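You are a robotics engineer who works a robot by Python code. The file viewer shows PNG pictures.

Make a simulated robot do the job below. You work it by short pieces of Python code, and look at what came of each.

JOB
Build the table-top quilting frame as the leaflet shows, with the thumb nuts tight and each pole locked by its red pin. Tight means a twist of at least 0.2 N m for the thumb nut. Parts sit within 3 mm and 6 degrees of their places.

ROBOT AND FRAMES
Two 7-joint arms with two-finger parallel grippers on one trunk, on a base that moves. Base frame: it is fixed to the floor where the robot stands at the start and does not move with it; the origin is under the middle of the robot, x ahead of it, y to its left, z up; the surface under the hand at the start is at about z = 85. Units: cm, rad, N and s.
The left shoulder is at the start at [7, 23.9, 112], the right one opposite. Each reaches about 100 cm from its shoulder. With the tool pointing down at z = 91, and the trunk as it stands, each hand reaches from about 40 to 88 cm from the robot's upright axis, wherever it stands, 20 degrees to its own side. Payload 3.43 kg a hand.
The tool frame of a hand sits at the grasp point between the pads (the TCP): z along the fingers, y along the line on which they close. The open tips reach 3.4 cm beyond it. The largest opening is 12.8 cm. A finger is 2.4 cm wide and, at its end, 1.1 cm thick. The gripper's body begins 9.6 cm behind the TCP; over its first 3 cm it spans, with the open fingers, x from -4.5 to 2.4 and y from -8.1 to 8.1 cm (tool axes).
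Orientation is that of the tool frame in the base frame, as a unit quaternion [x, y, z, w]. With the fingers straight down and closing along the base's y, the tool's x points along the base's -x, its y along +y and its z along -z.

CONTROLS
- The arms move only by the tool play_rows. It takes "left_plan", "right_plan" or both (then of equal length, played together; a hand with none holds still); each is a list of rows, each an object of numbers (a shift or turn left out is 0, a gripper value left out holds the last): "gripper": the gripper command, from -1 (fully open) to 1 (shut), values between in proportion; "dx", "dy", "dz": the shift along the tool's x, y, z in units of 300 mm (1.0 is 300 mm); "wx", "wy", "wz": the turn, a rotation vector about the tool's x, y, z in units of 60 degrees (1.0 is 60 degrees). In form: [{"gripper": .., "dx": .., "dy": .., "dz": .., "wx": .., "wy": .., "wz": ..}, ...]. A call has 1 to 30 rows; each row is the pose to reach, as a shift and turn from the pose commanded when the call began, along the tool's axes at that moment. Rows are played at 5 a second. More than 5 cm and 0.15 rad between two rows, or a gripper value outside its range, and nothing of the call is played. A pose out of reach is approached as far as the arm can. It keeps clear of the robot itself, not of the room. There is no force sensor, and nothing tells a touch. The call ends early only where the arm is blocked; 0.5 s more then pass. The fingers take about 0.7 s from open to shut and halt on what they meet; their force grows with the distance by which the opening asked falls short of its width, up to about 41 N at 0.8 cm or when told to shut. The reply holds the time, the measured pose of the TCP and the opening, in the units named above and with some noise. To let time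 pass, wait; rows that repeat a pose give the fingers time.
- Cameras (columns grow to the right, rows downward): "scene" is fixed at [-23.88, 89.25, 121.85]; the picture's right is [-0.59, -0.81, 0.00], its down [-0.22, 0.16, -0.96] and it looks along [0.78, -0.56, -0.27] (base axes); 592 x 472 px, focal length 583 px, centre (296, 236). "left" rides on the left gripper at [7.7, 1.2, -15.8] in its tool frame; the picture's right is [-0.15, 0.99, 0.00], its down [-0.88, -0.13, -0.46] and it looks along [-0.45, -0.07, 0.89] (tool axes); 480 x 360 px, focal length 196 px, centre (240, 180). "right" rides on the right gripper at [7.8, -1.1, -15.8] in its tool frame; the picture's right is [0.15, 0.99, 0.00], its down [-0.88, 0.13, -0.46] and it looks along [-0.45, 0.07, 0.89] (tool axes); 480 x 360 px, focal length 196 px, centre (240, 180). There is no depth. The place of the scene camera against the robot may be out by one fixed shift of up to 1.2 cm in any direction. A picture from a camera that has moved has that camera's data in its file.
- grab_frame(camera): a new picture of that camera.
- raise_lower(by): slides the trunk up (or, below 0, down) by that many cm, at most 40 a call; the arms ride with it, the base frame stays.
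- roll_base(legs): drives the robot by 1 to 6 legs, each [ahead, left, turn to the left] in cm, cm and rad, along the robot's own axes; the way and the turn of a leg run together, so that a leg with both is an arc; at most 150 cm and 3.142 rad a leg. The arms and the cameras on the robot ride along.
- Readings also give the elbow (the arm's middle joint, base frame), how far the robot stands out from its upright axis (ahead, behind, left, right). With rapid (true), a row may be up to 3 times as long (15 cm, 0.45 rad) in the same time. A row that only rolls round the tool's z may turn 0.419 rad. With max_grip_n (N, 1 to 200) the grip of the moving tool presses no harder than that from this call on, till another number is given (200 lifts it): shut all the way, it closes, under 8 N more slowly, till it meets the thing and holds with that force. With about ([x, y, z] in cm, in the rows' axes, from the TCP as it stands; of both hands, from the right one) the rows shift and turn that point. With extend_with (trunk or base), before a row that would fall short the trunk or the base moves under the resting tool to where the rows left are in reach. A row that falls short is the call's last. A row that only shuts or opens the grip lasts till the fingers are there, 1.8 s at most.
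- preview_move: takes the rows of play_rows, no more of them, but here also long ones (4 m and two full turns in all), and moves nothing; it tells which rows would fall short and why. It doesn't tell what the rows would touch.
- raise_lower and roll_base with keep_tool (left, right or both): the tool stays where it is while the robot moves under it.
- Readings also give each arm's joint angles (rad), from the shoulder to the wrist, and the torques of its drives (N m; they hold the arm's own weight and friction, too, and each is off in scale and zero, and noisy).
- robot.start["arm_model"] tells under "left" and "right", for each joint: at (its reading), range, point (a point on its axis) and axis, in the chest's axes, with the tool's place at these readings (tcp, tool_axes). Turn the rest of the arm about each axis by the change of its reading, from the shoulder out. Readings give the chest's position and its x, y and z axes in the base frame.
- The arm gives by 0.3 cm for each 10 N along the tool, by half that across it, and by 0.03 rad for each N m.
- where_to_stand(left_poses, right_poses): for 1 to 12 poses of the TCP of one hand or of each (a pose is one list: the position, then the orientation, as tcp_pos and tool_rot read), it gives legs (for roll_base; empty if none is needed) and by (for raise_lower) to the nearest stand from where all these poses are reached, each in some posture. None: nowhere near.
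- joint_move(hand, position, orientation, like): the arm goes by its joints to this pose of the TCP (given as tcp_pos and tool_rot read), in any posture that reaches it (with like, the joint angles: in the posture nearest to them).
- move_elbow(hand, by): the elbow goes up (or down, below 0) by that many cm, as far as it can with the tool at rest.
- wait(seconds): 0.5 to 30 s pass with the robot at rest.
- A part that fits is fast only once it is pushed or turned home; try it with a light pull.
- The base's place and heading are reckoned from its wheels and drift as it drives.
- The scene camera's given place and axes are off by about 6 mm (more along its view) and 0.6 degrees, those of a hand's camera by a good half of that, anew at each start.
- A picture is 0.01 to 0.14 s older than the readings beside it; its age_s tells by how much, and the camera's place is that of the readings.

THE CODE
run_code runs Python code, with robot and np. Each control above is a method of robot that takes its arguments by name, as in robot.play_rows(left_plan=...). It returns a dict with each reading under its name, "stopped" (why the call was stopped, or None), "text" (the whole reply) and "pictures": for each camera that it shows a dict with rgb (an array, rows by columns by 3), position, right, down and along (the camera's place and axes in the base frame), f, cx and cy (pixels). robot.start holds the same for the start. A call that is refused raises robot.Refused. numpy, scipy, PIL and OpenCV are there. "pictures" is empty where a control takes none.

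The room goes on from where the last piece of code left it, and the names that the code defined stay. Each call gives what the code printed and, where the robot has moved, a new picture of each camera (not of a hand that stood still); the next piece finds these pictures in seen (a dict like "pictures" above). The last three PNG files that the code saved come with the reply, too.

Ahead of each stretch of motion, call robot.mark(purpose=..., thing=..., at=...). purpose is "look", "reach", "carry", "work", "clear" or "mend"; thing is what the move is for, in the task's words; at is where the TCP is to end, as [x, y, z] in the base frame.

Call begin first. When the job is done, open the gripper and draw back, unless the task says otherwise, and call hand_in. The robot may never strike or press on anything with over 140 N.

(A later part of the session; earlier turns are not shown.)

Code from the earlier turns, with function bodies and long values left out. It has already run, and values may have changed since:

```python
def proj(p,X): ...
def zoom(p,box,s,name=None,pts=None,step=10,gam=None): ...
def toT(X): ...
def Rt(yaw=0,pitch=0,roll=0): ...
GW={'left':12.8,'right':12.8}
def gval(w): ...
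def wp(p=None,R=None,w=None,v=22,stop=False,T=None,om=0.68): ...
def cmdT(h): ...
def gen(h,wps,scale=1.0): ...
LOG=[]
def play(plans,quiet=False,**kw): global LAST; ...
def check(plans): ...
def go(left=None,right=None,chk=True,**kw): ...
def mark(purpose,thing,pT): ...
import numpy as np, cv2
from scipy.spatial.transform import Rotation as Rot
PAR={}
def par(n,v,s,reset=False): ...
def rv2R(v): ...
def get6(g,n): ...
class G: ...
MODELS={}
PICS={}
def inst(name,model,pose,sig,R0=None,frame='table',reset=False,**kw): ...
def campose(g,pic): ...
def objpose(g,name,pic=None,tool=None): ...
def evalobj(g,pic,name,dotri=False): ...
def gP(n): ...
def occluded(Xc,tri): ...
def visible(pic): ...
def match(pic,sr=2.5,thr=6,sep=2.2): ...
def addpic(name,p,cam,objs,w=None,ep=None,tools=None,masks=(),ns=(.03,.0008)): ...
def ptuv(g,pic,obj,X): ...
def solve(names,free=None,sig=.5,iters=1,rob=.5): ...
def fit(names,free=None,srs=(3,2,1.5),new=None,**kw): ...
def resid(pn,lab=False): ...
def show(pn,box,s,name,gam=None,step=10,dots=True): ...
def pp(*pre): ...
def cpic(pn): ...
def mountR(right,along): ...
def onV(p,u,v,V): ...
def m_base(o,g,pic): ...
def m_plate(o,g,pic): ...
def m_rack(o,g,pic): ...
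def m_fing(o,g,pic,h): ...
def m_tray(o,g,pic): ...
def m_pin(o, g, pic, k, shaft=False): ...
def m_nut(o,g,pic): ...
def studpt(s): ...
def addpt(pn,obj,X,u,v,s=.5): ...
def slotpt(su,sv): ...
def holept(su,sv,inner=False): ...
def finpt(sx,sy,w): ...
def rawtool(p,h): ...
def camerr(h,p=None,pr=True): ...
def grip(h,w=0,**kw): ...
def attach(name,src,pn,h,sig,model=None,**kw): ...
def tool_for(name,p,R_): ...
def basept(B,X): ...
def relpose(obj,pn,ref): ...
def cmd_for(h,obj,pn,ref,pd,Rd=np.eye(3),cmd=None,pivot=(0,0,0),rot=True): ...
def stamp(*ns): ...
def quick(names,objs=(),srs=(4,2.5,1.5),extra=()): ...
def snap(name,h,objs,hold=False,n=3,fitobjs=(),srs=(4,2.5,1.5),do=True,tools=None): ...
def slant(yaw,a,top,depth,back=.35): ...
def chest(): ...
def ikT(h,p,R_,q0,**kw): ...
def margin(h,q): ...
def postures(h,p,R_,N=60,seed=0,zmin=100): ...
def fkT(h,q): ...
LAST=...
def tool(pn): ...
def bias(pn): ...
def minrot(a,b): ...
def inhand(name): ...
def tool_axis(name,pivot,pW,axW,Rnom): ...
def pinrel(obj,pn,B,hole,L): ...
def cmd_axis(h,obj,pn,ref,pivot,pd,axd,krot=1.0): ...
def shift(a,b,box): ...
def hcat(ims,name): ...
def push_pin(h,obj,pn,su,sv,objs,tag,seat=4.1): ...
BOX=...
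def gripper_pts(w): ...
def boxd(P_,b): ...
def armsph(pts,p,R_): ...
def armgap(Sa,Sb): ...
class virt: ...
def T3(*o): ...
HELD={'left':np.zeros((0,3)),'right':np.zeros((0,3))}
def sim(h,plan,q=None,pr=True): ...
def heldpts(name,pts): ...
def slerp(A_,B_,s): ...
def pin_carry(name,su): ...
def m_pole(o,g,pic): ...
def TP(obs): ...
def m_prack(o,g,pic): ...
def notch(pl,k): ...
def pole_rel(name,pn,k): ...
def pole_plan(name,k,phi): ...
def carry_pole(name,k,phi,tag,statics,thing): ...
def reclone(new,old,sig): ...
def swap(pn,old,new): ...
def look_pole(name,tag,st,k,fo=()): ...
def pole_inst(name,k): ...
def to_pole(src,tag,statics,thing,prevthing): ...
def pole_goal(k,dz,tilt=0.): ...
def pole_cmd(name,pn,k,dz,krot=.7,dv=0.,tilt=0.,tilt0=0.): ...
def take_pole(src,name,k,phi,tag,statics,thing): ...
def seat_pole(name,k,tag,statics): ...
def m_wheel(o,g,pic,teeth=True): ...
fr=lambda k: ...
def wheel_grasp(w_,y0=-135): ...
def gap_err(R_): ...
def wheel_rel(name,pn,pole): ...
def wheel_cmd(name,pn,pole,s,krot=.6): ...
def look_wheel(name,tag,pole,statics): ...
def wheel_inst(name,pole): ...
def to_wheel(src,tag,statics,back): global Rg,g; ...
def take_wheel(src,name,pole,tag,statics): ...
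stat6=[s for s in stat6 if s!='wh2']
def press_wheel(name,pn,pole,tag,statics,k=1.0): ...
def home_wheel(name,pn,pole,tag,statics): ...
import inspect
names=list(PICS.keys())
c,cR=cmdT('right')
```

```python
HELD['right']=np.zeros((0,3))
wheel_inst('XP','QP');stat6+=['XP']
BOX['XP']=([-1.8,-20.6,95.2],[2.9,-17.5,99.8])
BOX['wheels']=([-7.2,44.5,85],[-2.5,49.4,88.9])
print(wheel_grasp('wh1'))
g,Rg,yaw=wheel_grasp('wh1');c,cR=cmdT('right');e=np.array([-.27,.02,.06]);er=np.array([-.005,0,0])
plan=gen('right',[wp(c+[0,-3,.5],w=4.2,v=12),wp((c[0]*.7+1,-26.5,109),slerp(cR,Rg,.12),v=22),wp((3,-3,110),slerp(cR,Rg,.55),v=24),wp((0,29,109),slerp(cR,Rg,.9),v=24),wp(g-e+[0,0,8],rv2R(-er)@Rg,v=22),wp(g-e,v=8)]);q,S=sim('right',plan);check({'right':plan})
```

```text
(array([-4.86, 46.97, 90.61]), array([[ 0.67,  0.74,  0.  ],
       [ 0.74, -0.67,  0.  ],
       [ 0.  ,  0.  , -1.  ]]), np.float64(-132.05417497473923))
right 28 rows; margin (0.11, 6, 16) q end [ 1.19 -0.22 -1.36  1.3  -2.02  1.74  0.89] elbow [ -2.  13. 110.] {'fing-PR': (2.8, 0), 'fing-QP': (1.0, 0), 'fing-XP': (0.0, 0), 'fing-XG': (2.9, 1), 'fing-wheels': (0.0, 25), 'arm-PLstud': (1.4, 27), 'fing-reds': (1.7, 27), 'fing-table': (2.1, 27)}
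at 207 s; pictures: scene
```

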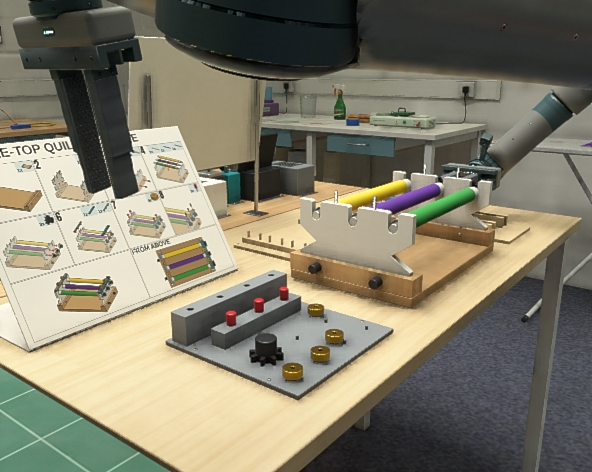

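```python
for t,c_,r in LOG[-24:]:
    print(t,np.round(c_['right'][0],1),np.round(toT(r['right_elbow']) if 'right_elbow' in r else 0),np.round(r['right_joint angles'],2))
print(LAST.keys())
```

```text
150.9 [ 1.6  0.7 99.4] [  1. -32. 126.] [ 1.71  0.9  -1.78  2.   -1.13  1.54  2.89]
153.0 [  3.2   0.7 103.1] [  1. -31. 127.] [ 1.76  0.9  -1.75  1.94 -1.08  1.6   2.86]
155.6 [19.  -1.1 90.6] [  2. -30. 122.] [ 1.62  0.86 -1.84  1.72 -1.57  1.33  2.71]
156.2 [19.  -1.1 90.6] [  2. -30. 122.] [ 1.62  0.86 -1.84  1.72 -1.58  1.33  2.71]
159.0 [  8.6   0.2 104.5] [  1. -31. 129.] [ 1.82  0.88 -1.74  1.91 -1.23  1.63  2.87]
161.7 [  8.7   0.6 102.3] [  1. -31. 127.] [ 1.78  0.89 -1.75  1.92 -1.26  1.57  2.85]
163.2 [ 8.6  0.6 99.5] [  1. -31. 126.] [ 1.73  0.89 -1.77  1.92 -1.3   1.53  2.85]
165.1 [  9.5   0.6 103.4] [  1. -31. 128.] [ 1.78  0.88 -1.73  1.89 -1.25  1.59  2.83]
170.2 [-6.6 32.9 92.8] [  6.   1. 120.] [ 1.54  0.11 -1.67  1.88 -1.63  1.48  1.31]
171.4 [-6.4 32.9 90.6] [  6.   1. 119.] [ 1.5   0.1  -1.71  1.87 -1.69  1.45  1.3 ]
172.7 [-6.4 32.9 90.6] [  6.   2. 119.] [ 1.5   0.1  -1.71  1.87 -1.69  1.45  1.3 ]
179.0 [ -6.6 -26.3  97.5] [-33. -52. 119.] [ 1.72  1.86 -2.39  1.7  -0.04  1.42 -2.24]
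180.7 [ -6.4 -23.5  97.6] [-31. -52. 121.] [ 1.52  1.79 -2.28  1.76  0.04  1.35 -2.34]
182.5 [ -6.5 -23.3  97.6] [-31. -52. 121.] [ 1.55  1.78 -2.32  1.76  0.04  1.34 -2.36]
184.1 [ -6.6 -21.5  97.6] [-30. -51. 123.] [ 1.44  1.76 -2.26  1.8   0.09  1.3  -2.41]
185.5 [ -6.6 -22.8  97.6] [-29. -51. 123.] [ 1.45  1.75 -2.28  1.76  0.09  1.32 -2.42]
188.2 [ -6.6 -25.8  98.1] [-30. -51. 124.] [ 1.44  1.76 -2.27  1.68  0.08  1.41 -2.42]
194.5 [-2.8 38.9 90.6] [  3.   5. 113.] [ 1.3   0.01 -1.52  1.6  -1.84  1.62  1.02]
195.3 [-2.8 38.9 90.6] [  3.   5. 113.] [ 1.3   0.01 -1.52  1.6  -1.84  1.62  1.02]
201.7 [  1.  -24.5  97.4] [-22. -50. 122.] [ 0.97  1.58 -1.79  1.53  0.19  1.44 -2.41]
203.4 [  0.8 -23.2  97.4] [-22. -50. 122.] [ 0.96  1.58 -1.79  1.57  0.2   1.4  -2.42]
204.8 [  0.8 -21.3  97.4] [-22. -50. 123.] [ 0.96  1.58 -1.78  1.61  0.2   1.36 -2.42]
206.3 [  0.8 -22.6  97.4] [-22. -50. 123.] [ 0.96  1.58 -1.78  1.59  0.2   1.38 -2.42]
207.3 [  0.8 -22.9  97.4] [-22. -50. 122.] [ 0.96  1.59 -1.78  1.59  0.2   1.38 -2.42]
dict_keys(['stopped', 'text', 'time_s', 'left_tcp_pos', 'left_tool_rot', 'left_width', 'left_joint angles', 'left_joint torques', 'left_elbow', 'right_tcp_pos', 'right_tool_rot', 'right_width', 'right_joint angles', 'right_joint torques', 'right_elbow', "right joints allow a turn about the tool's z of", 'trunk travel left (down, up)', 'robot x, y, heading', 'stands out', 'chest position', 'chest axes', 'pictures'])
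at 207 s; pictures: none, as the robot has not moved
```

```python
def elbow_q(h,p,R_,q,dz):
    q,n,pts=ikT(h,p,R_,np.array(q,float));z0=pts[3][2]
    for it in range(400):
        # null-space direction by numerical Jacobian
        J=[];f0=fkT(h,q)
        for j in range(7):
            d=np.zeros(7);d[j]=1e-4;f=fkT(h,q+d);J.append(np.r_[(f[0]-f0[0])/30,Rot.from_matrix(f[1]@f0[1].T).as_rotvec()]/1e-4)
        nv=np.linalg.svd(np.array(J).T)[2][-1]
        best=None
        for s in(1,-1):
            q2,n2,p2=ikT(h,p,R_,q+s*.03*nv)
            if n2<2e-3 and (best is None or np.sign(dz)*p2[3][2]>np.sign(dz)*best[1][3][2]):best=(q2,p2)
        if best is None or np.sign(dz)*(best[1][3][2]-pts[3][2])<1e-3:break
        q,pts=best
        if abs(pts[3][2]-z0)>=abs(dz):break
    return q,pts[3]
q0=np.array(LAST['right_joint angles'])
for dz in(5,9,13,17):
    q1,el=elbow_q('right',plan[1][0],plan[1][1],q0,dz);print(dz,q1,el);sim('right',plan[2:],q1)
```

```text
5 [-0.86  1.8  -0.26  1.52  0.46  1.55 -2.67] [-15.62 -47.31 127.61]
right 26 rows; margin (-1.5, 2, 24) q end [-1.14  2.56  1.15  1.9  -1.57  1.    1.4 ] elbow [  3. -20. 139.] {'fing-XP': (2.1, 0), 'fing-wheels': (0.0, 23), 'fing-reds': (1.7, 25), 'fing-table': (2.1, 25)}
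9 [-1.13  2.08 -0.4   1.52  0.75  1.76 -2.97] [ -6.7  -40.69 130.04]
right 26 rows; margin (-1.5, 2, 24) q end [-1.14  2.56  1.15  1.9  -1.57  1.    1.4 ] elbow [  3. -20. 139.] {'fing-XP': (2.1, 0), 'fing-wheels': (0.0, 23), 'fing-reds': (1.7, 25), 'fing-table': (2.1, 25)}
13 [-1.13  2.08 -0.4   1.52  0.75  1.76 -2.97] [ -6.7  -40.69 130.04]
right 26 rows; margin (-1.5, 2, 24) q end [-1.14  2.56  1.15  1.9  -1.57  1.    1.4 ] elbow [  3. -20. 139.] {'fing-XP': (2.1, 0), 'fing-wheels': (0.0, 23), 'fing-reds': (1.7, 25), 'fing-table': (2.1, 25)}
17 [-1.13  2.08 -0.4   1.52  0.75  1.76 -2.97] [ -6.7  -40.69 130.04]
right 26 rows; margin (-1.5, 2, 24) q end [-1.14  2.56  1.15  1.9  -1.57  1.    1.4 ] elbow [  3. -20. 139.] {'fing-XP': (2.1, 0), 'fing-wheels': (0.0, 23), 'fing-reds': (1.7, 25), 'fing-table': (2.1, 25)}
at 207 s; pictures: none, as the robot has not moved
```

```python
def plan_wh(hz):
    return gen('right',[wp(c+[0,-3,.5],w=4.2,v=12),wp((c[0]*.7+1,-26.5,109),slerp(cR,Rg,.12),v=22),wp((3,-3,110),slerp(cR,Rg,.55),v=24),wp((0,29,110),slerp(cR,Rg,.9),v=24),wp(g-e+[0,0,hz],rv2R(-er)@Rg,v=22)])
for hz in(8,12):
    pl=plan_wh(hz);q,S=sim('right',pl)
    S=S[-1];print('clear',{k:round((boxd(S[:,:3],BOX[k])-S[:,3]).min(),1) for k in('PL','PLstud','QG','QP','QY')})
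    for dz in(0,6,10,14):
        q1,el=elbow_q('right',pl[-1][0],pl[-1][1],q,dz) if dz else (q,0);print(dz,q1,el)
        q2,S2=sim('right',[(g-e+[0,0,z],Rg,4.2) for z in np.linspace(hz,0,5)],q1);S=S2[-1];print('clear',{k:round((boxd(S[:,:3],BOX[k])-S[:,3]).min(),1) for k in('PL','PLstud','QG','QP','QY')})
print(LAST['trunk travel left (down, up)'],toT(LAST['chest position']))
```

```text
right 23 rows; margin (0.11, 6, 16) q end [ 1.3  -0.23 -1.29  1.34 -1.92  1.83  0.93] elbow [ -1.  14. 114.] {'fing-PR': (2.8, 0), 'fing-QP': (1.1, 0), 'fing-XP': (0.0, 0), 'fing-XG': (2.9, 1)}
clear {'PL': np.float64(7.6), 'PLstud': np.float64(5.5), 'QG': np.float64(9.0), 'QP': np.float64(8.4), 'QY': np.float64(10.1)}
0 [ 1.3  -0.23 -1.29  1.34 -1.92  1.83  0.93] 0
right 5 rows; margin (0.17, 2, 0) q end [ 1.19 -0.22 -1.36  1.3  -2.01  1.74  0.89] elbow [ -2.  13. 110.] {'fing-reds': (1.7, 4), 'fing-wheels': (0.0, 4), 'arm-PLstud': (1.5, 4), 'fing-table': (2.1, 4)}
clear {'PL': np.float64(3.4), 'PLstud': np.float64(1.5), 'QG': np.float64(4.3), 'QP': np.float64(4.0), 'QY': np.float64(7.0)}
6 [ 1.47 -0.2  -1.51  1.34 -1.69  1.63  0.98] [  0.55  13.44 120.47]
right 5 rows; margin (0.19, 2, 0) q end [ 1.36 -0.21 -1.59  1.3  -1.77  1.54  0.96] elbow [ -0.  13. 116.] {'fing-reds': (1.7, 4), 'fing-wheels': (0.0, 4), 'fing-table': (2.1, 4)}
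clear {'PL': np.float64(9.2), 'PLstud': np.float64(7.2), 'QG': np.float64(10.7), 'QP': np.float64(9.9), 'QY': np.float64(11.2)}
10 [ 1.58 -0.2  -1.65  1.34 -1.54  1.49  0.99] [  0.72  13.51 124.6 ]
right 5 rows; margin (0.18, 2, 4) q end [ 1.47 -0.22 -1.74  1.3  -1.63  1.41  0.97] elbow [  0.  14. 120.] {'fing-reds': (1.7, 4), 'fing-wheels': (0.0, 4), 'fing-table': (2.1, 4)}
clear {'PL': np.float64(13.0), 'PLstud': np.float64(10.9), 'QG': np.float64(14.4), 'QP': np.float64(13.8), 'QY': np.float64(14.8)}
14 [ 1.69 -0.22 -1.79  1.34 -1.4   1.35  0.98] [  0.17  13.98 128.66]
right 5 rows; margin (0.16, 2, 3) q end [ 1.58 -0.24 -1.88  1.3  -1.48  1.27  0.97] elbow [ -0.  15. 124.] {'fing-reds': (1.7, 4), 'fing-wheels': (0.0, 4), 'fing-table': (2.1, 4)}
clear {'PL': np.float64(16.0), 'PLstud': np.float64(13.9), 'QG': np.float64(17.4), 'QP': np.float64(17.0), 'QY': np.float64(18.3)}
right 23 rows; margin (0.11, 6, 17) q end [ 1.37 -0.24 -1.26  1.34 -1.85  1.86  0.95] elbow [ -1.  14. 117.] {'fing-PR': (2.8, 0), 'fing-QP': (1.0, 0), 'fing-XP': (0.0, 0), 'fing-XG': (2.9, 1)}
clear {'PL': np.float64(10.4), 'PLstud': np.float64(8.3), 'QG': np.float64(11.9), 'QP': np.float64(11.3), 'QY': np.float64(12.6)}
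0 [ 1.37 -0.24 -1.26  1.34 -1.85  1.86  0.95] 0
right 5 rows; margin (0.15, 6, 0) q end [ 1.2  -0.22 -1.37  1.3  -2.    1.73  0.89] elbow [ -2.  13. 110.] {'fing-reds': (1.7, 4), 'fing-wheels': (0.0, 4), 'fing-table': (2.1, 4), 'arm-PLstud': (1.7, 4)}
clear {'PL': np.float64(3.6), 'PLstud': np.float64(1.7), 'QG': np.float64(4.5), 'QP': np.float64(4.1), 'QY': np.float64(7.1)}
6 [ 1.54 -0.21 -1.49  1.34 -1.62  1.65  0.99] [  0.69  13.53 123.44]
right 5 rows; margin (0.19, 2, 0) q end [ 1.38 -0.21 -1.62  1.3  -1.75  1.52  0.96] elbow [ -0.  13. 116.] {'fing-reds': (1.7, 4), 'fing-wheels': (0.0, 4), 'fing-table': (2.1, 4)}
clear {'PL': np.float64(9.8), 'PLstud': np.float64(7.7), 'QG': np.float64(11.3), 'QP': np.float64(10.5), 'QY': np.float64(11.7)}
10 [ 1.65 -0.2  -1.63  1.34 -1.48  1.51  0.99] [  0.63  13.44 127.57]
right 5 rows; margin (0.18, 2, 4) q end [ 1.49 -0.22 -1.76  1.3  -1.6   1.39  0.98] elbow [  0.  14. 120.] {'fing-reds': (1.7, 4), 'fing-wheels': (0.0, 4), 'fing-table': (2.1, 4)}
clear {'PL': np.float64(13.4), 'PLstud': np.float64(11.4), 'QG': np.float64(14.9), 'QP': np.float64(14.4), 'QY': np.float64(15.3)}
14 [ 1.76 -0.22 -1.77  1.34 -1.33  1.38  0.96] [ -0.15  13.74 131.6 ]
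right 5 rows; margin (0.15, 2, 4) q end [ 1.59 -0.25 -1.9   1.3  -1.46  1.25  0.97] elbow [ -0.  15. 124.] {'fing-reds': (1.7, 4), 'fing-wheels': (0.0, 4), 'fing-table': (2.1, 4)}
clear {'PL': np.float64(16.4), 'PLstud': np.float64(14.3), 'QG': np.float64(17.8), 'QP': np.float64(17.4), 'QY': np.float64(18.7)}
[-72.4, 21.6] [-48.71  11.98 124.44]
at 207 s; pictures: none, as the robot has not moved
```

```python
pl=plan_wh(8.5);q,S=sim('right',pl,pr=False)
_,SL=sim('left',[(cmdT('left')[0],cmdT('left')[1],GW['left'])],pr=False);print('armgap',armgap(S,SL))
assert armgap(S,SL)[0]>3
mark('clear','ratchet wheel',c+[0,-3,.5])
go(right=[wp(c+[0,.45,0],T=.2,stop=True),wp(w=4.2,T=.25,stop=True),wp(c+[0,-3,.5],v=12)],chk=False,quiet=True)
snap('R55r','right',stat6,do=False)
pl=gen('right',[wp((c[0]*.7+1,-26.5,109),slerp(cR,Rg,.12),v=22),wp((3,-3,110),slerp(cR,Rg,.55),v=24),wp((0,29,110),slerp(cR,Rg,.9),v=24),wp(g-e+[0,0,8.5],rv2R(-er)@Rg,v=22)]);sim('right',pl);check({'right':pl})
mark('reach','ratchet wheel',g);play({'right':pl})
print(toT(LAST['right_elbow']))
r=robot.move_elbow(hand='right',by=8);LAST=r;print(r['stopped'],toT(r['right_elbow']),r['right_joint angles'])
snap('R55a','right',stat6,fitobjs=['wh1']);pp('wh1');print(bias('R55a'))
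show('R55r',(120,90,360,230),4,'a.png')
```

```text
armgap (np.float64(6.5), 22)
right tool [  0.63 -25.93  98.05] err [-0.18 -0.04  0.12] rot mrad [-0.5  1.2 -2.8]
right 22 rows; margin (0.11, 6, 15) q end [ 1.31 -0.24 -1.28  1.34 -1.92  1.84  0.93] elbow [ -1.  14. 115.] {'fing-XG': (3.0, 0), 'fing-XP': (1.9, 0)}
t 216.4 rows 22
right: at [-4.55 47.02 99.17] err [0.03 0.07 0.12] rot [-3.  1. -1.] w 4.17 elbow [  0.  13. 120.]
    q [1.443, -0.192, -1.449, 1.374, -1.73, 1.682, 0.997] tq [18.92, 0.96, 14.75, 4.23, -0.01, 0.22, 0.25]
[  0.49  13.29 119.77]
None [  0.43  13.51 127.74] [1.67, -0.197, -1.733, 1.375, -1.445, 1.407, 1.004]
right tool [-4.93 47.1  99.17] err [-0.34  0.15  0.13] rot mrad [-1.3 -0.9 -4. ]
R55a B0:28/0.18 PL5:16/0.39 TR:131/0.15 nut1:16/0.26 nut2:30/0.29 nut3:37/0.28 nut4:8/0.35 wh1:54/0.19 red1:22/0.15 red2:25/0.12 red3:25/0.19 KL2:24/0.08 PK:22/0.10 Fright:37/0.11
wh1 x=-4.875(0.044) y=46.896(0.064) z=88.724(0.259) a=0.0000(0.000) b=0.0000(0.000) c=-0.3407(0.013)
(array([-0.23,  0.03,  0.14]), array([-0., -0., -0.]))
at 218 s; pictures: scene, right, a.png
```

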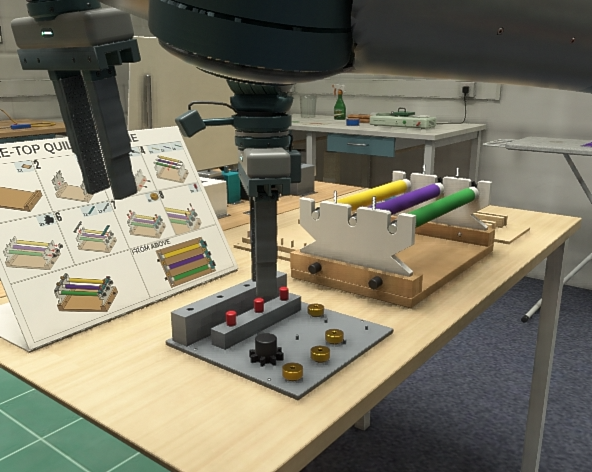

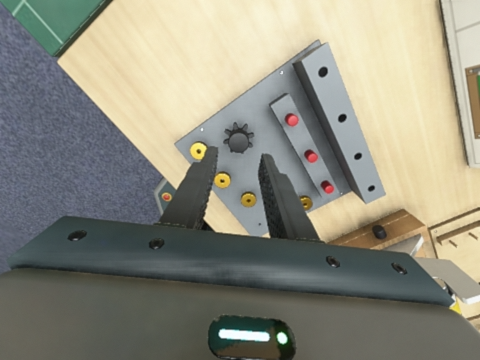

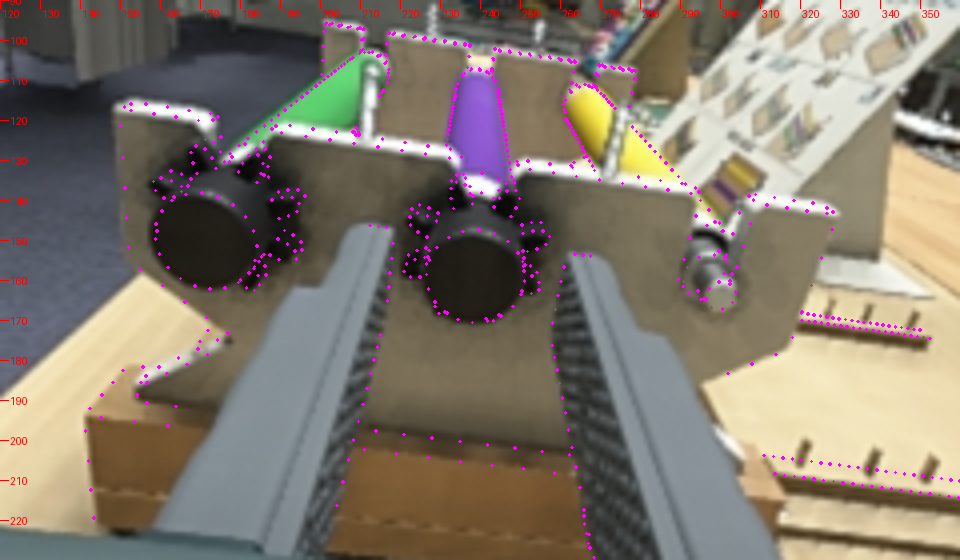

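```python
g,Rg,yaw=wheel_grasp('wh1');g[2]=90.61;print(g,yaw)
e=np.array([-.27,.02,.07]);er=np.array([-.004,0,0])
go(right=[wp(g-e,rv2R(-er)@Rg,v=9)])
snap('R55','right',stat6,fitobjs=['wh1']);pp('wh1');print(bias('R55'));tp,tR=tool('R55');print(tR.T@(get6(gP,'wh1')[:3]-tp))
```

```text
[-4.87 46.9  90.61] -132.02323487964364
t 219.4 rows 7
right: at [-4.75 46.78 90.7 ] err [-0.15 -0.1   0.16] rot [-2. -1. -3.] w 4.17 elbow [  1.  14. 123.]
    q [1.552, -0.209, -1.826, 1.351, -1.539, 1.318, 1.009] tq [18.71, 1.48, 13.46, 1.56, -0.17, -0.02, 0.17]
right tool [-4.95 46.8  90.63] err [-0.35 -0.08  0.09] rot mrad [-2.8  1.2 -2.9]
R55 B0:3/0.54 TR:135/0.11 nut1:11/0.43 nut2:38/0.28 nut3:28/0.26 nut4:10/0.08 wh1:62/0.24 red1:25/0.15 red2:25/0.18 red3:24/0.19 Fright:38/0.16
wh1 x=-4.894(0.039) y=46.900(0.049) z=88.716(0.146) a=0.0000(0.000) b=0.0000(0.000) c=-0.3471(0.011)
(array([-0.36, -0.17,  0.11]), array([-0.,  0., -0.]))
[ 0.19 -0.07  1.94]
at 219 s; pictures: scene, right
```

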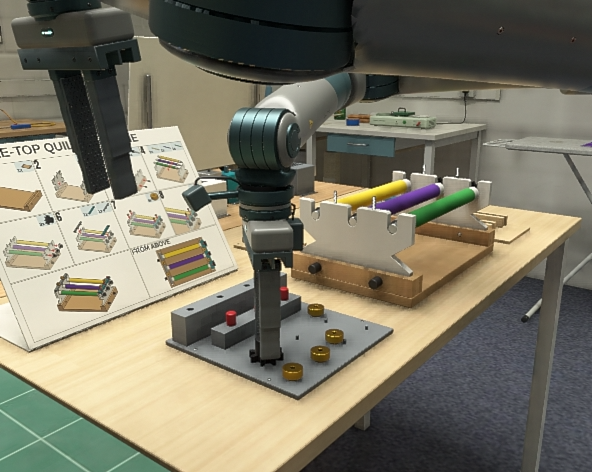

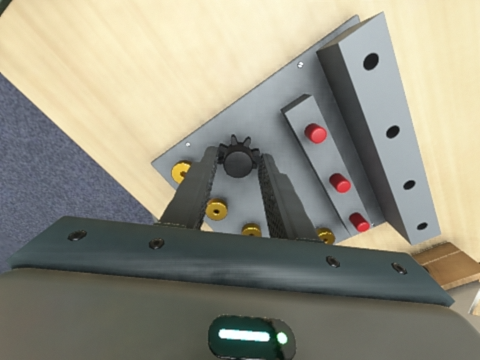

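```python
c,cR=cmdT('right');tR=Rt(-90,-90);tp=np.array([8.4,-24.5,97.45])
plan=gen('right',[wp(c+[0,0,4],v=12),wp((1,29,111),slerp(cR,tR,.1),v=24),wp((5,-3,111),slerp(cR,tR,.45),v=24),wp((tp[0]*.7+1.5,-27,109),slerp(cR,tR,.88),v=24),wp(tp+[0,-3.2,.2],tR,v=18),wp(tp,v=5),wp(tp+[0,3.2,0])])
q,S=sim('right',plan);check({'right':plan})
stat6.remove('wh1');BOX.pop('wheels')
take_wheel('wh1','W1','QY','R56',stat6)
```

```text
right 28 rows; margin (0.18, 2, 0) q end [ 1.39  1.42 -2.17  1.4   0.28  1.42 -2.36] elbow [-16. -47. 121.] {'fing-table': (2.7, 0), 'fing-reds': (2.0, 0), 'fing-wheels': (0.0, 0), 'fing-XP': (1.6, 27), 'fing-QY': (0.2, 27), 'fing-PR': (0.4, 27), 'fing-PRstud': (1.5, 27)}
t 220.0 rows 1
right: at [-4.8  46.75 90.66] err [-0.2  -0.12  0.12] rot [-2. -1. -3.] w 2.77 elbow [  1.  14. 123.]
    q [1.552, -0.209, -1.826, 1.353, -1.539, 1.318, 1.009] tq [19.31, 2.02, 14.3, 2.46, -0.08, 0.13, 0.14]
right tool [-5.   46.76 90.59] err [-0.4  -0.11  0.05] rot mrad [-4.   1.9 -2.8]
R56b B0:3/0.58 TR:136/0.10 nut1:24/0.30 nut2:23/0.35 nut3:20/0.26 nut4:27/0.29 red1:25/0.16 red2:25/0.16 red3:24/0.16
R56b B0:3/0.58 TR:136/0.10 nut1:24/0.30 nut2:23/0.35 nut3:20/0.26 nut4:27/0.29 red1:25/0.16 red2:25/0.16 red3:24/0.16 W1:47/0.24
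W1 x=0.187(0.022) y=0.002(0.016) z=1.900(0.037) a=-0.0005(0.006) b=-0.0003(0.007) c=-0.0059(0.011)
right 28 rows; margin (0.18, 2, 0) q end [ 1.35  1.42 -2.16  1.3   0.28  1.53 -2.35] elbow [-16. -47. 120.] {'fing-table': (2.7, 0), 'held-table': (1.3, 0), 'held-reds': (3.0, 2), 'held-QY': (0.6, 27), 'fing-QY': (1.8, 27), 'held-PR': (2.3, 27)}
t 226.7 rows 28
right: at [  8.39 -24.62  97.31] err [-0.09 -0.05 -0.05] rot [-4.  3. -0.] w 2.77 elbow [-16. -47. 121.]
    q [1.251, 1.429, -2.046, 1.306, 0.255, 1.515, -2.342] tq [8.11, 8.83, 11.97, 1.32, 0.47, 0.92, 0.13]
right tool [  8.11 -24.54  97.23] err [-0.37  0.03 -0.14] rot mrad [-4.8  0.1 -1.5]
R56c B0:35/0.19 PL5:87/0.31 PR5:60/0.56 KR1:23/0.60 KR2:14/0.59 PK:40/0.10 QG:36/0.18 QP:38/0.22 QY:45/0.30 XG:72/0.73 XP:57/0.87 W1:39/0.34
W1 x=0.195(0.025) y=-0.029(0.017) z=1.901(0.037) a=0.0005(0.006) b=0.0008(0.007) c=0.0004(0.013)
n.R56c x=0.192(0.018) y=0.097(0.022) z=0.012(0.016) a=-0.0038(0.001) b=0.0028(0.001) c=-0.0002(0.001)
(array([-0.18,  0.13, -0.12]), array([-0.01,  0.  , -0.  ]))
face - spigot tip [ 0.04 -0.59 -0.11] axis [    9. -1000.     3.] gap off 0.5
at 227 s; pictures: scene, right
```

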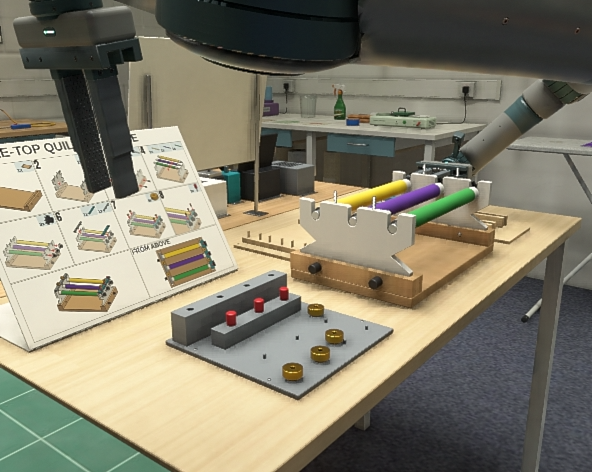

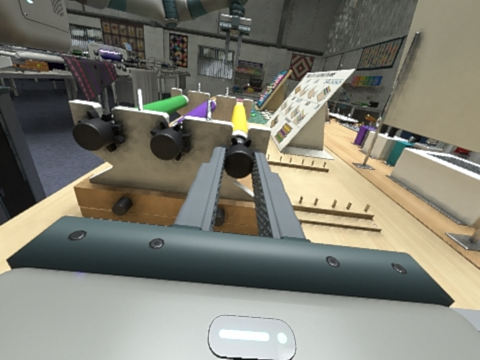

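```python
press_wheel('W1','R56c','QY','57',stat6)
```

```text
t 228.1 rows 6
right: at [  8.37 -23.57  97.57] err [-0.07 -0.15  0.09] rot [-7.  2. -2.] w 2.77 elbow [-17. -47. 121.]
    q [1.257, 1.435, -2.035, 1.342, 0.246, 1.48, -2.335] tq [9.92, 7.96, 12.34, 1.92, 0.68, 1.14, 0.26]
right tool [  8.2  -23.54  97.53] err [-0.23 -0.11  0.05] rot mrad [-6.6  0.9 -3.7]
R57a B0:37/0.31 PL5:92/0.29 PR5:75/0.43 KR1:20/0.58 KR2:12/0.50 PK:39/0.09 QG:38/0.17 QP:34/0.18 QY:45/0.25 XG:74/0.49 XP:54/0.66 W1:40/0.30
face - spigot tip [0.02 0.38 0.07] axis [    9. -1000.     5.] gap off 0.5
(array([-0.15, -0.04, -0.04]), array([-0.01,  0.  , -0.  ]))
t 229.7 rows 7
right: at [  8.19 -22.1   97.51] err [-0.2 -0.7  0.1] rot [-5.  2. -4.] w 2.77 elbow [-17. -47. 120.]
    q [1.253, 1.436, -2.023, 1.393, 0.246, 1.426, -2.34] tq [10.22, 3.99, 13.38, 4.58, 0.56, 0.96, 0.13]
right tool [  8.13 -22.07  97.29] err [-0.26 -0.66 -0.12] rot mrad [-4.7  0.6 -6.3]
R57b B0:33/0.46 PLx57b:85/0.23 PRx57b:76/0.34 KR1:8/0.48 KR2:8/0.45 PK:41/0.10 QG57b:37/0.13 QP57b:36/0.24 QY57b:45/0.18 XG:75/0.39 XP:60/0.53 W1:43/0.27
S57b B0:129/0.16 PLx57b:78/0.25 PRx57b:30/0.33 TR:157/0.09 nut1:39/0.26 nut2:41/0.26 nut3:40/0.38 nut4:36/0.22 red1:25/0.24 red2:25/0.22 red3:23/0.26 KL1:24/0.20 KL2:25/0.09 PK:46/0.11 QG57b:65/0.12 QP57b:45/0.16 QY57b:38/0.17 XG:3/0.42 XP:3/0.31
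{'PL5': np.float64(17.66), 'PR5': np.float64(-17.06), 'QG': np.float64(-0.04), 'QP': np.float64(-0.11), 'QY': np.float64(0.12)}
(array([-0.22, -0.56, -0.06]), array([-0.01,  0.  , -0.  ]))
face - spigot tip [-0.08  1.88 -0.01] axis [    6. -1000.     3.] gap off 0.4
face - spigot tip [-0.1   1.79 -0.02] axis [    6. -1000.     3.] gap off 0.4
at 230 s; pictures: scene, right
```

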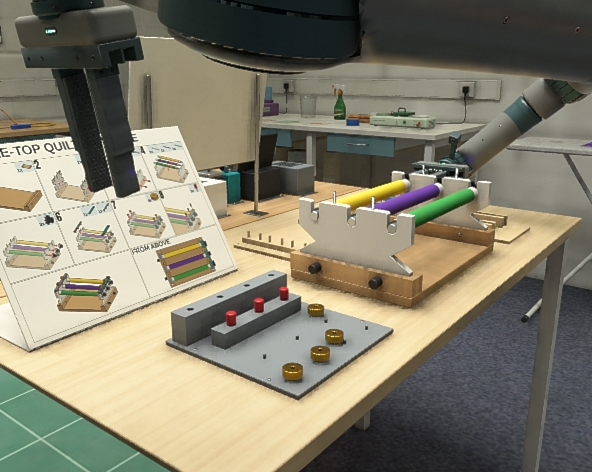

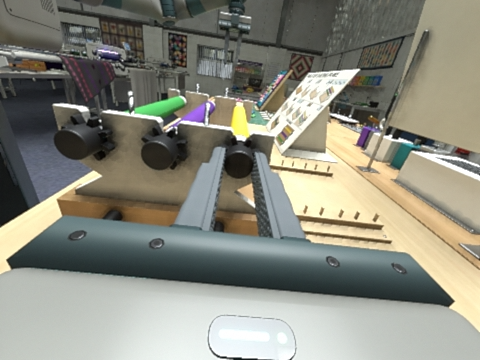

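```python
c,cR=cmdT('right')
go(right=[wp(c+[0,-1.5,0],v=4)],chk=False)
d=look_wheel('W1','57p','QY',stat6)
```

```text
t 230.8 rows 4
right: at [  8.24 -22.73  97.61] err [-0.15  0.17  0.2 ] rot [-5.  2. -4.] w 2.77 elbow [-17. -48. 121.]
    q [1.244, 1.438, -2.018, 1.367, 0.244, 1.456, -2.337] tq [9.06, 7.96, 11.5, 1.11, 0.48, 1.11, 0.12]
right tool [  8.07 -22.74  97.41] err [-0.31  0.16 -0.  ] rot mrad [-8.1  0.1 -1. ]
R57p B0:29/0.32 PLx57p:82/0.24 PRx57p:80/0.37 KR1:14/0.42 KR2:10/0.21 PK:42/0.13 QG57p:38/0.15 QP57p:39/0.17 QY57p:48/0.14 XG:34/0.67 XP:39/0.73 W1:43/0.28
S57p B0:118/0.15 PLx57p:77/0.21 PRx57p:35/0.30 TR:157/0.08 nut1:40/0.25 nut2:41/0.26 nut3:40/0.37 nut4:37/0.17 red1:25/0.24 red2:25/0.23 red3:23/0.26 KL1:25/0.14 KL2:25/0.13 PK:46/0.10 QG57p:67/0.21 QP57p:52/0.22 QY57p:37/0.42 XG:2/1.04 XP:2/0.35
{'PL5': np.float64(17.28), 'PR5': np.float64(-17.68), 'QG': np.float64(-0.23), 'QP': np.float64(-0.21), 'QY': np.float64(-0.2)}
(array([-0.25,  0.23,  0.05]), array([-0.01, -0.  , -0.  ]))
face - spigot tip [-0.12  1.18  0.1 ] axis [    8. -1000.     4.] gap off 0.4
face - spigot tip [-0.11  1.4   0.07] axis [    8. -1000.     4.] gap off 0.4
at 231 s; pictures: scene, right
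```

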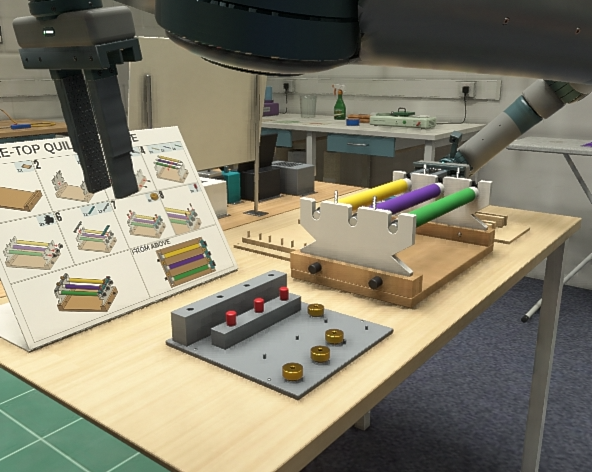

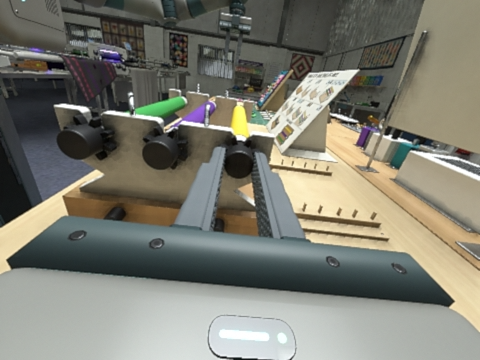

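```python
for n in['R1','R2','R9','R31','R32a']:
    p=cpic(n);print(n,np.round(p['position'],1),np.round(proj(p,[[12.6,-30.1,89.1],[32.6,-30.1,89.1],[12.6,-39.4,89.1],[32.6,-39.4,89.1]])))
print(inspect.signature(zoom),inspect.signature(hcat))
cands=[]
for n in PICS:
    p=cpic(n)
    X=np.array([[12.6,-30.1,89.1],[32.6,-30.1,89.1],[12.6,-39.4,89.1],[32.6,-39.4,89.1]]);uv=proj(p,X);z=(X-p['position'])@p['along']
    if PICS[n]['cam']!='scene' and (z>0).all() and (uv[:,0]>0).all() and (uv[:,0]<480).all() and (uv[:,1]>0).all() and (uv[:,1]<250).all(): cands.append((round(z.mean()),n,np.round(p['position'])))
print(sorted(cands,key=lambda a:a[0])[:20])
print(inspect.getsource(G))
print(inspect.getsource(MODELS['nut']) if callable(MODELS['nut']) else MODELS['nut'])
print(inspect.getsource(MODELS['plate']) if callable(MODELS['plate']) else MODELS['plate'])
```

```text
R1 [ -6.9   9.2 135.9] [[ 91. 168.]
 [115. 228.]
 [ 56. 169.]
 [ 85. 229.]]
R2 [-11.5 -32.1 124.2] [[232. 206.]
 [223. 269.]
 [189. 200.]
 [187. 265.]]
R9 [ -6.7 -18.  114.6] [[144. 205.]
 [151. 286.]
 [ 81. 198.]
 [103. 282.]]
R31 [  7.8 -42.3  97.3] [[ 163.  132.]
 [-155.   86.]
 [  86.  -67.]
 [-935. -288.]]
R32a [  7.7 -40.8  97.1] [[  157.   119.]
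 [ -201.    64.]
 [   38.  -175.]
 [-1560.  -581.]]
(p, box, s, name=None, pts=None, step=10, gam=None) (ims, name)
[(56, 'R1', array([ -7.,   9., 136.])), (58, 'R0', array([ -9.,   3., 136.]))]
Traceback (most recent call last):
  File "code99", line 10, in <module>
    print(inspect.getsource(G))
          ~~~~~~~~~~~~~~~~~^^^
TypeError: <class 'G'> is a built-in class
at 231 s; pictures: none, as the robot has not moved
```

```python
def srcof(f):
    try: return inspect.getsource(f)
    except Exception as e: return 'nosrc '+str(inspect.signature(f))
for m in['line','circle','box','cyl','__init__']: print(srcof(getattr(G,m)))
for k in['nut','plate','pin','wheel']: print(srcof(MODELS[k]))
zoom(cpic('R2'),(170,185,260,280),9,'a.png');zoom(cpic('R9'),(65,180,175,295),8,'b.png');zoom(cpic('R1'),(45,155,130,240),9,'c.png')
```

```text
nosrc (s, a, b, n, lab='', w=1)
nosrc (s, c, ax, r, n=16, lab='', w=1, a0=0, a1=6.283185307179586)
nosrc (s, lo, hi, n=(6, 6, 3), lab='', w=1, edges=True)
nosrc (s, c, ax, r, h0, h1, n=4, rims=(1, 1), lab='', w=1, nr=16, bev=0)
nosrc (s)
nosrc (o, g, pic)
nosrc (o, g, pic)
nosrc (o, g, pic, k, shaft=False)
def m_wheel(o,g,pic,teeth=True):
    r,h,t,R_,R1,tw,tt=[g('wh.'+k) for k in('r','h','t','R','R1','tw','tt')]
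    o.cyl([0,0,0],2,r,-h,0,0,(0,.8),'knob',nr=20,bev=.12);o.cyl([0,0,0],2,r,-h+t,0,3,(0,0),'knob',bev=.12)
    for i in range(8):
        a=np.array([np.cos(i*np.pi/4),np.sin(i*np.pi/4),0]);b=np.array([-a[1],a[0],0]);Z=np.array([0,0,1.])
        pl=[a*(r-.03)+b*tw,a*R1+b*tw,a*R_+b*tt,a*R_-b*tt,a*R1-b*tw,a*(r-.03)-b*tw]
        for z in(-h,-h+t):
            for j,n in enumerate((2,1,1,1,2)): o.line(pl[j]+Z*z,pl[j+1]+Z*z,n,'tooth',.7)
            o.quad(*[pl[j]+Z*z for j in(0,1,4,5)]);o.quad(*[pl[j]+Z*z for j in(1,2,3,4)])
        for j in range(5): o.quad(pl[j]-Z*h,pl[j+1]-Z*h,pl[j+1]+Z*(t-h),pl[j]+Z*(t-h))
at 231 s; pictures: a.png, b.png, c.png
```

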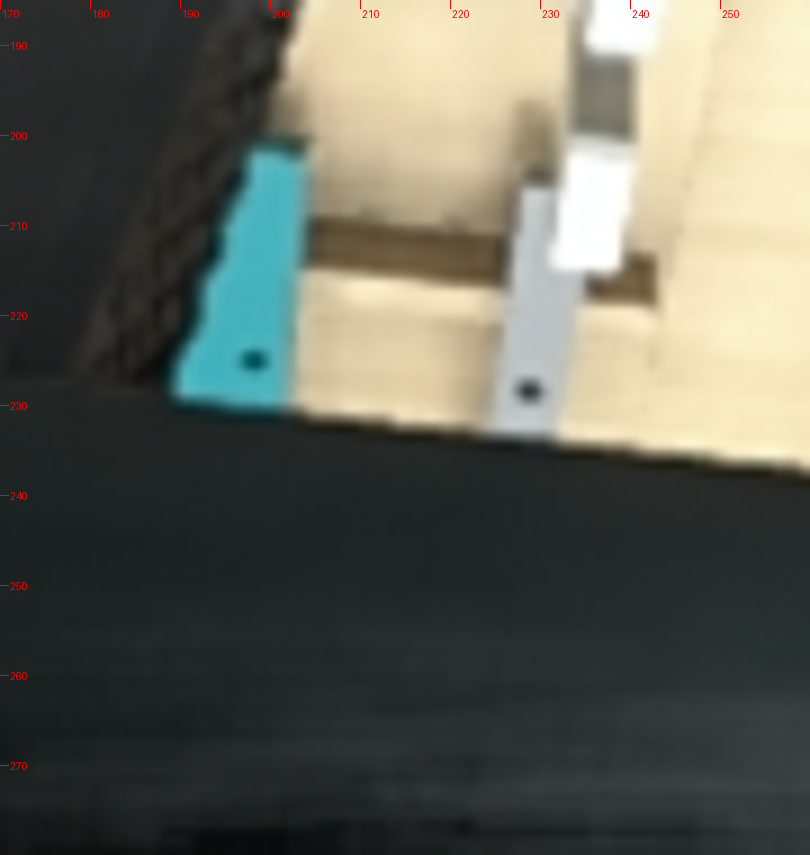

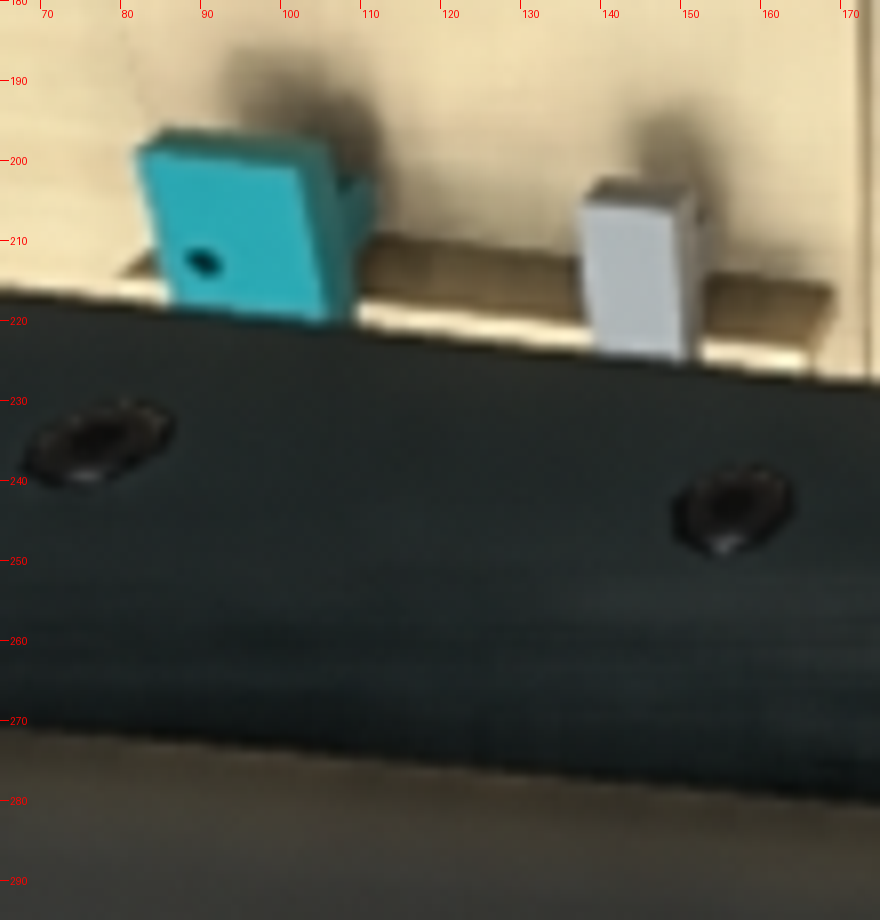

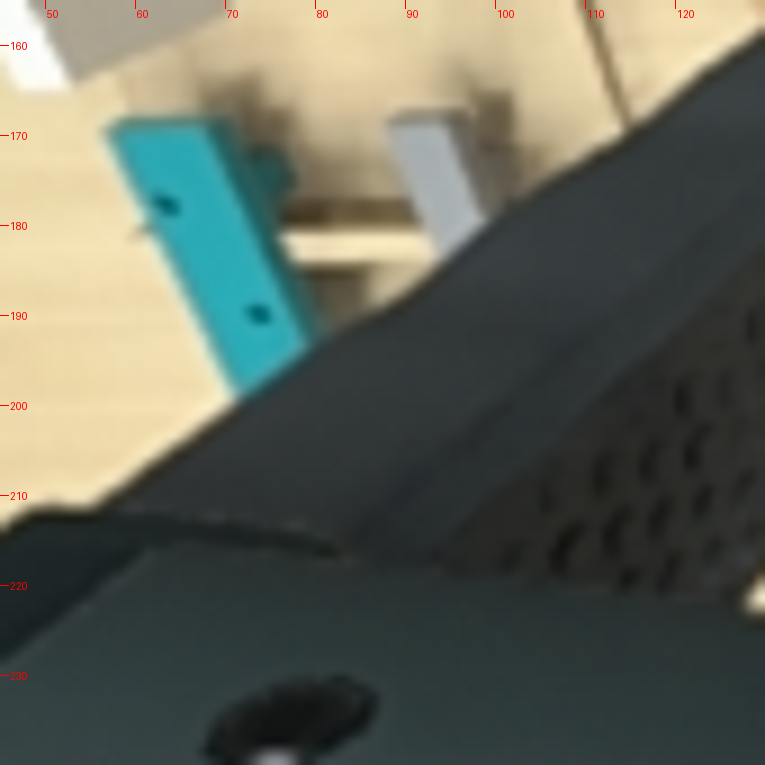

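```python
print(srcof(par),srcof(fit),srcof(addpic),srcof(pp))
zoom(cpic('R31'),(0,0,200,150),5,'a.png');zoom(cpic('R32a'),(0,0,200,150),5,'b.png')
print(proj(cpic('S0'),[[12.6,-30.1,89.1],[32.6,-30.1,89.1],[12.6,-39.4,89.1],[32.6,-39.4,89.1]]))
zoom(cpic('S0'),(350,180,450,240),10,'c.png')
print({k:round(v,2) for k,v in PAR.items() if k.split('.')[0] in('pl','plate','nut','pin','red','pole','wh','fing')})
```

```text
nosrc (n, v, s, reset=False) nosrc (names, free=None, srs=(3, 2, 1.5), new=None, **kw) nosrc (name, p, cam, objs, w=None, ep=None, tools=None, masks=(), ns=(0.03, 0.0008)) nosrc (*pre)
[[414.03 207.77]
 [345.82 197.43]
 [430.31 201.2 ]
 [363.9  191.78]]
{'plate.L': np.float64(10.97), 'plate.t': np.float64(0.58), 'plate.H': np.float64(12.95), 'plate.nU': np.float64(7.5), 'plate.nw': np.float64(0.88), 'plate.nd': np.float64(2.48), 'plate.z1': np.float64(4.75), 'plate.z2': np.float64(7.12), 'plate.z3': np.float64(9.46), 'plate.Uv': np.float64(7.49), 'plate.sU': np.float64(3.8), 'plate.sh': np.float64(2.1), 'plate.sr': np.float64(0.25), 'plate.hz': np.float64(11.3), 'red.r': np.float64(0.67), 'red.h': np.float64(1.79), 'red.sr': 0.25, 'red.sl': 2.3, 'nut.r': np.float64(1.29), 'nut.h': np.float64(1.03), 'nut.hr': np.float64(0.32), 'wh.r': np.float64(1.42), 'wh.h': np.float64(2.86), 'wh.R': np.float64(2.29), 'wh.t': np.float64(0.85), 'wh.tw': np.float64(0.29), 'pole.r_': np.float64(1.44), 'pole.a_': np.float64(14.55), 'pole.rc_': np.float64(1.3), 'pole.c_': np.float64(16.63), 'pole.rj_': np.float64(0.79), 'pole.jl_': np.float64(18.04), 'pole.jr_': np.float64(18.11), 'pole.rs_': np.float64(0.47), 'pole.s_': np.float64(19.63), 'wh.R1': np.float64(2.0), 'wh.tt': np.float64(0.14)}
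at 231 s; pictures: a.png, b.png, c.png
```

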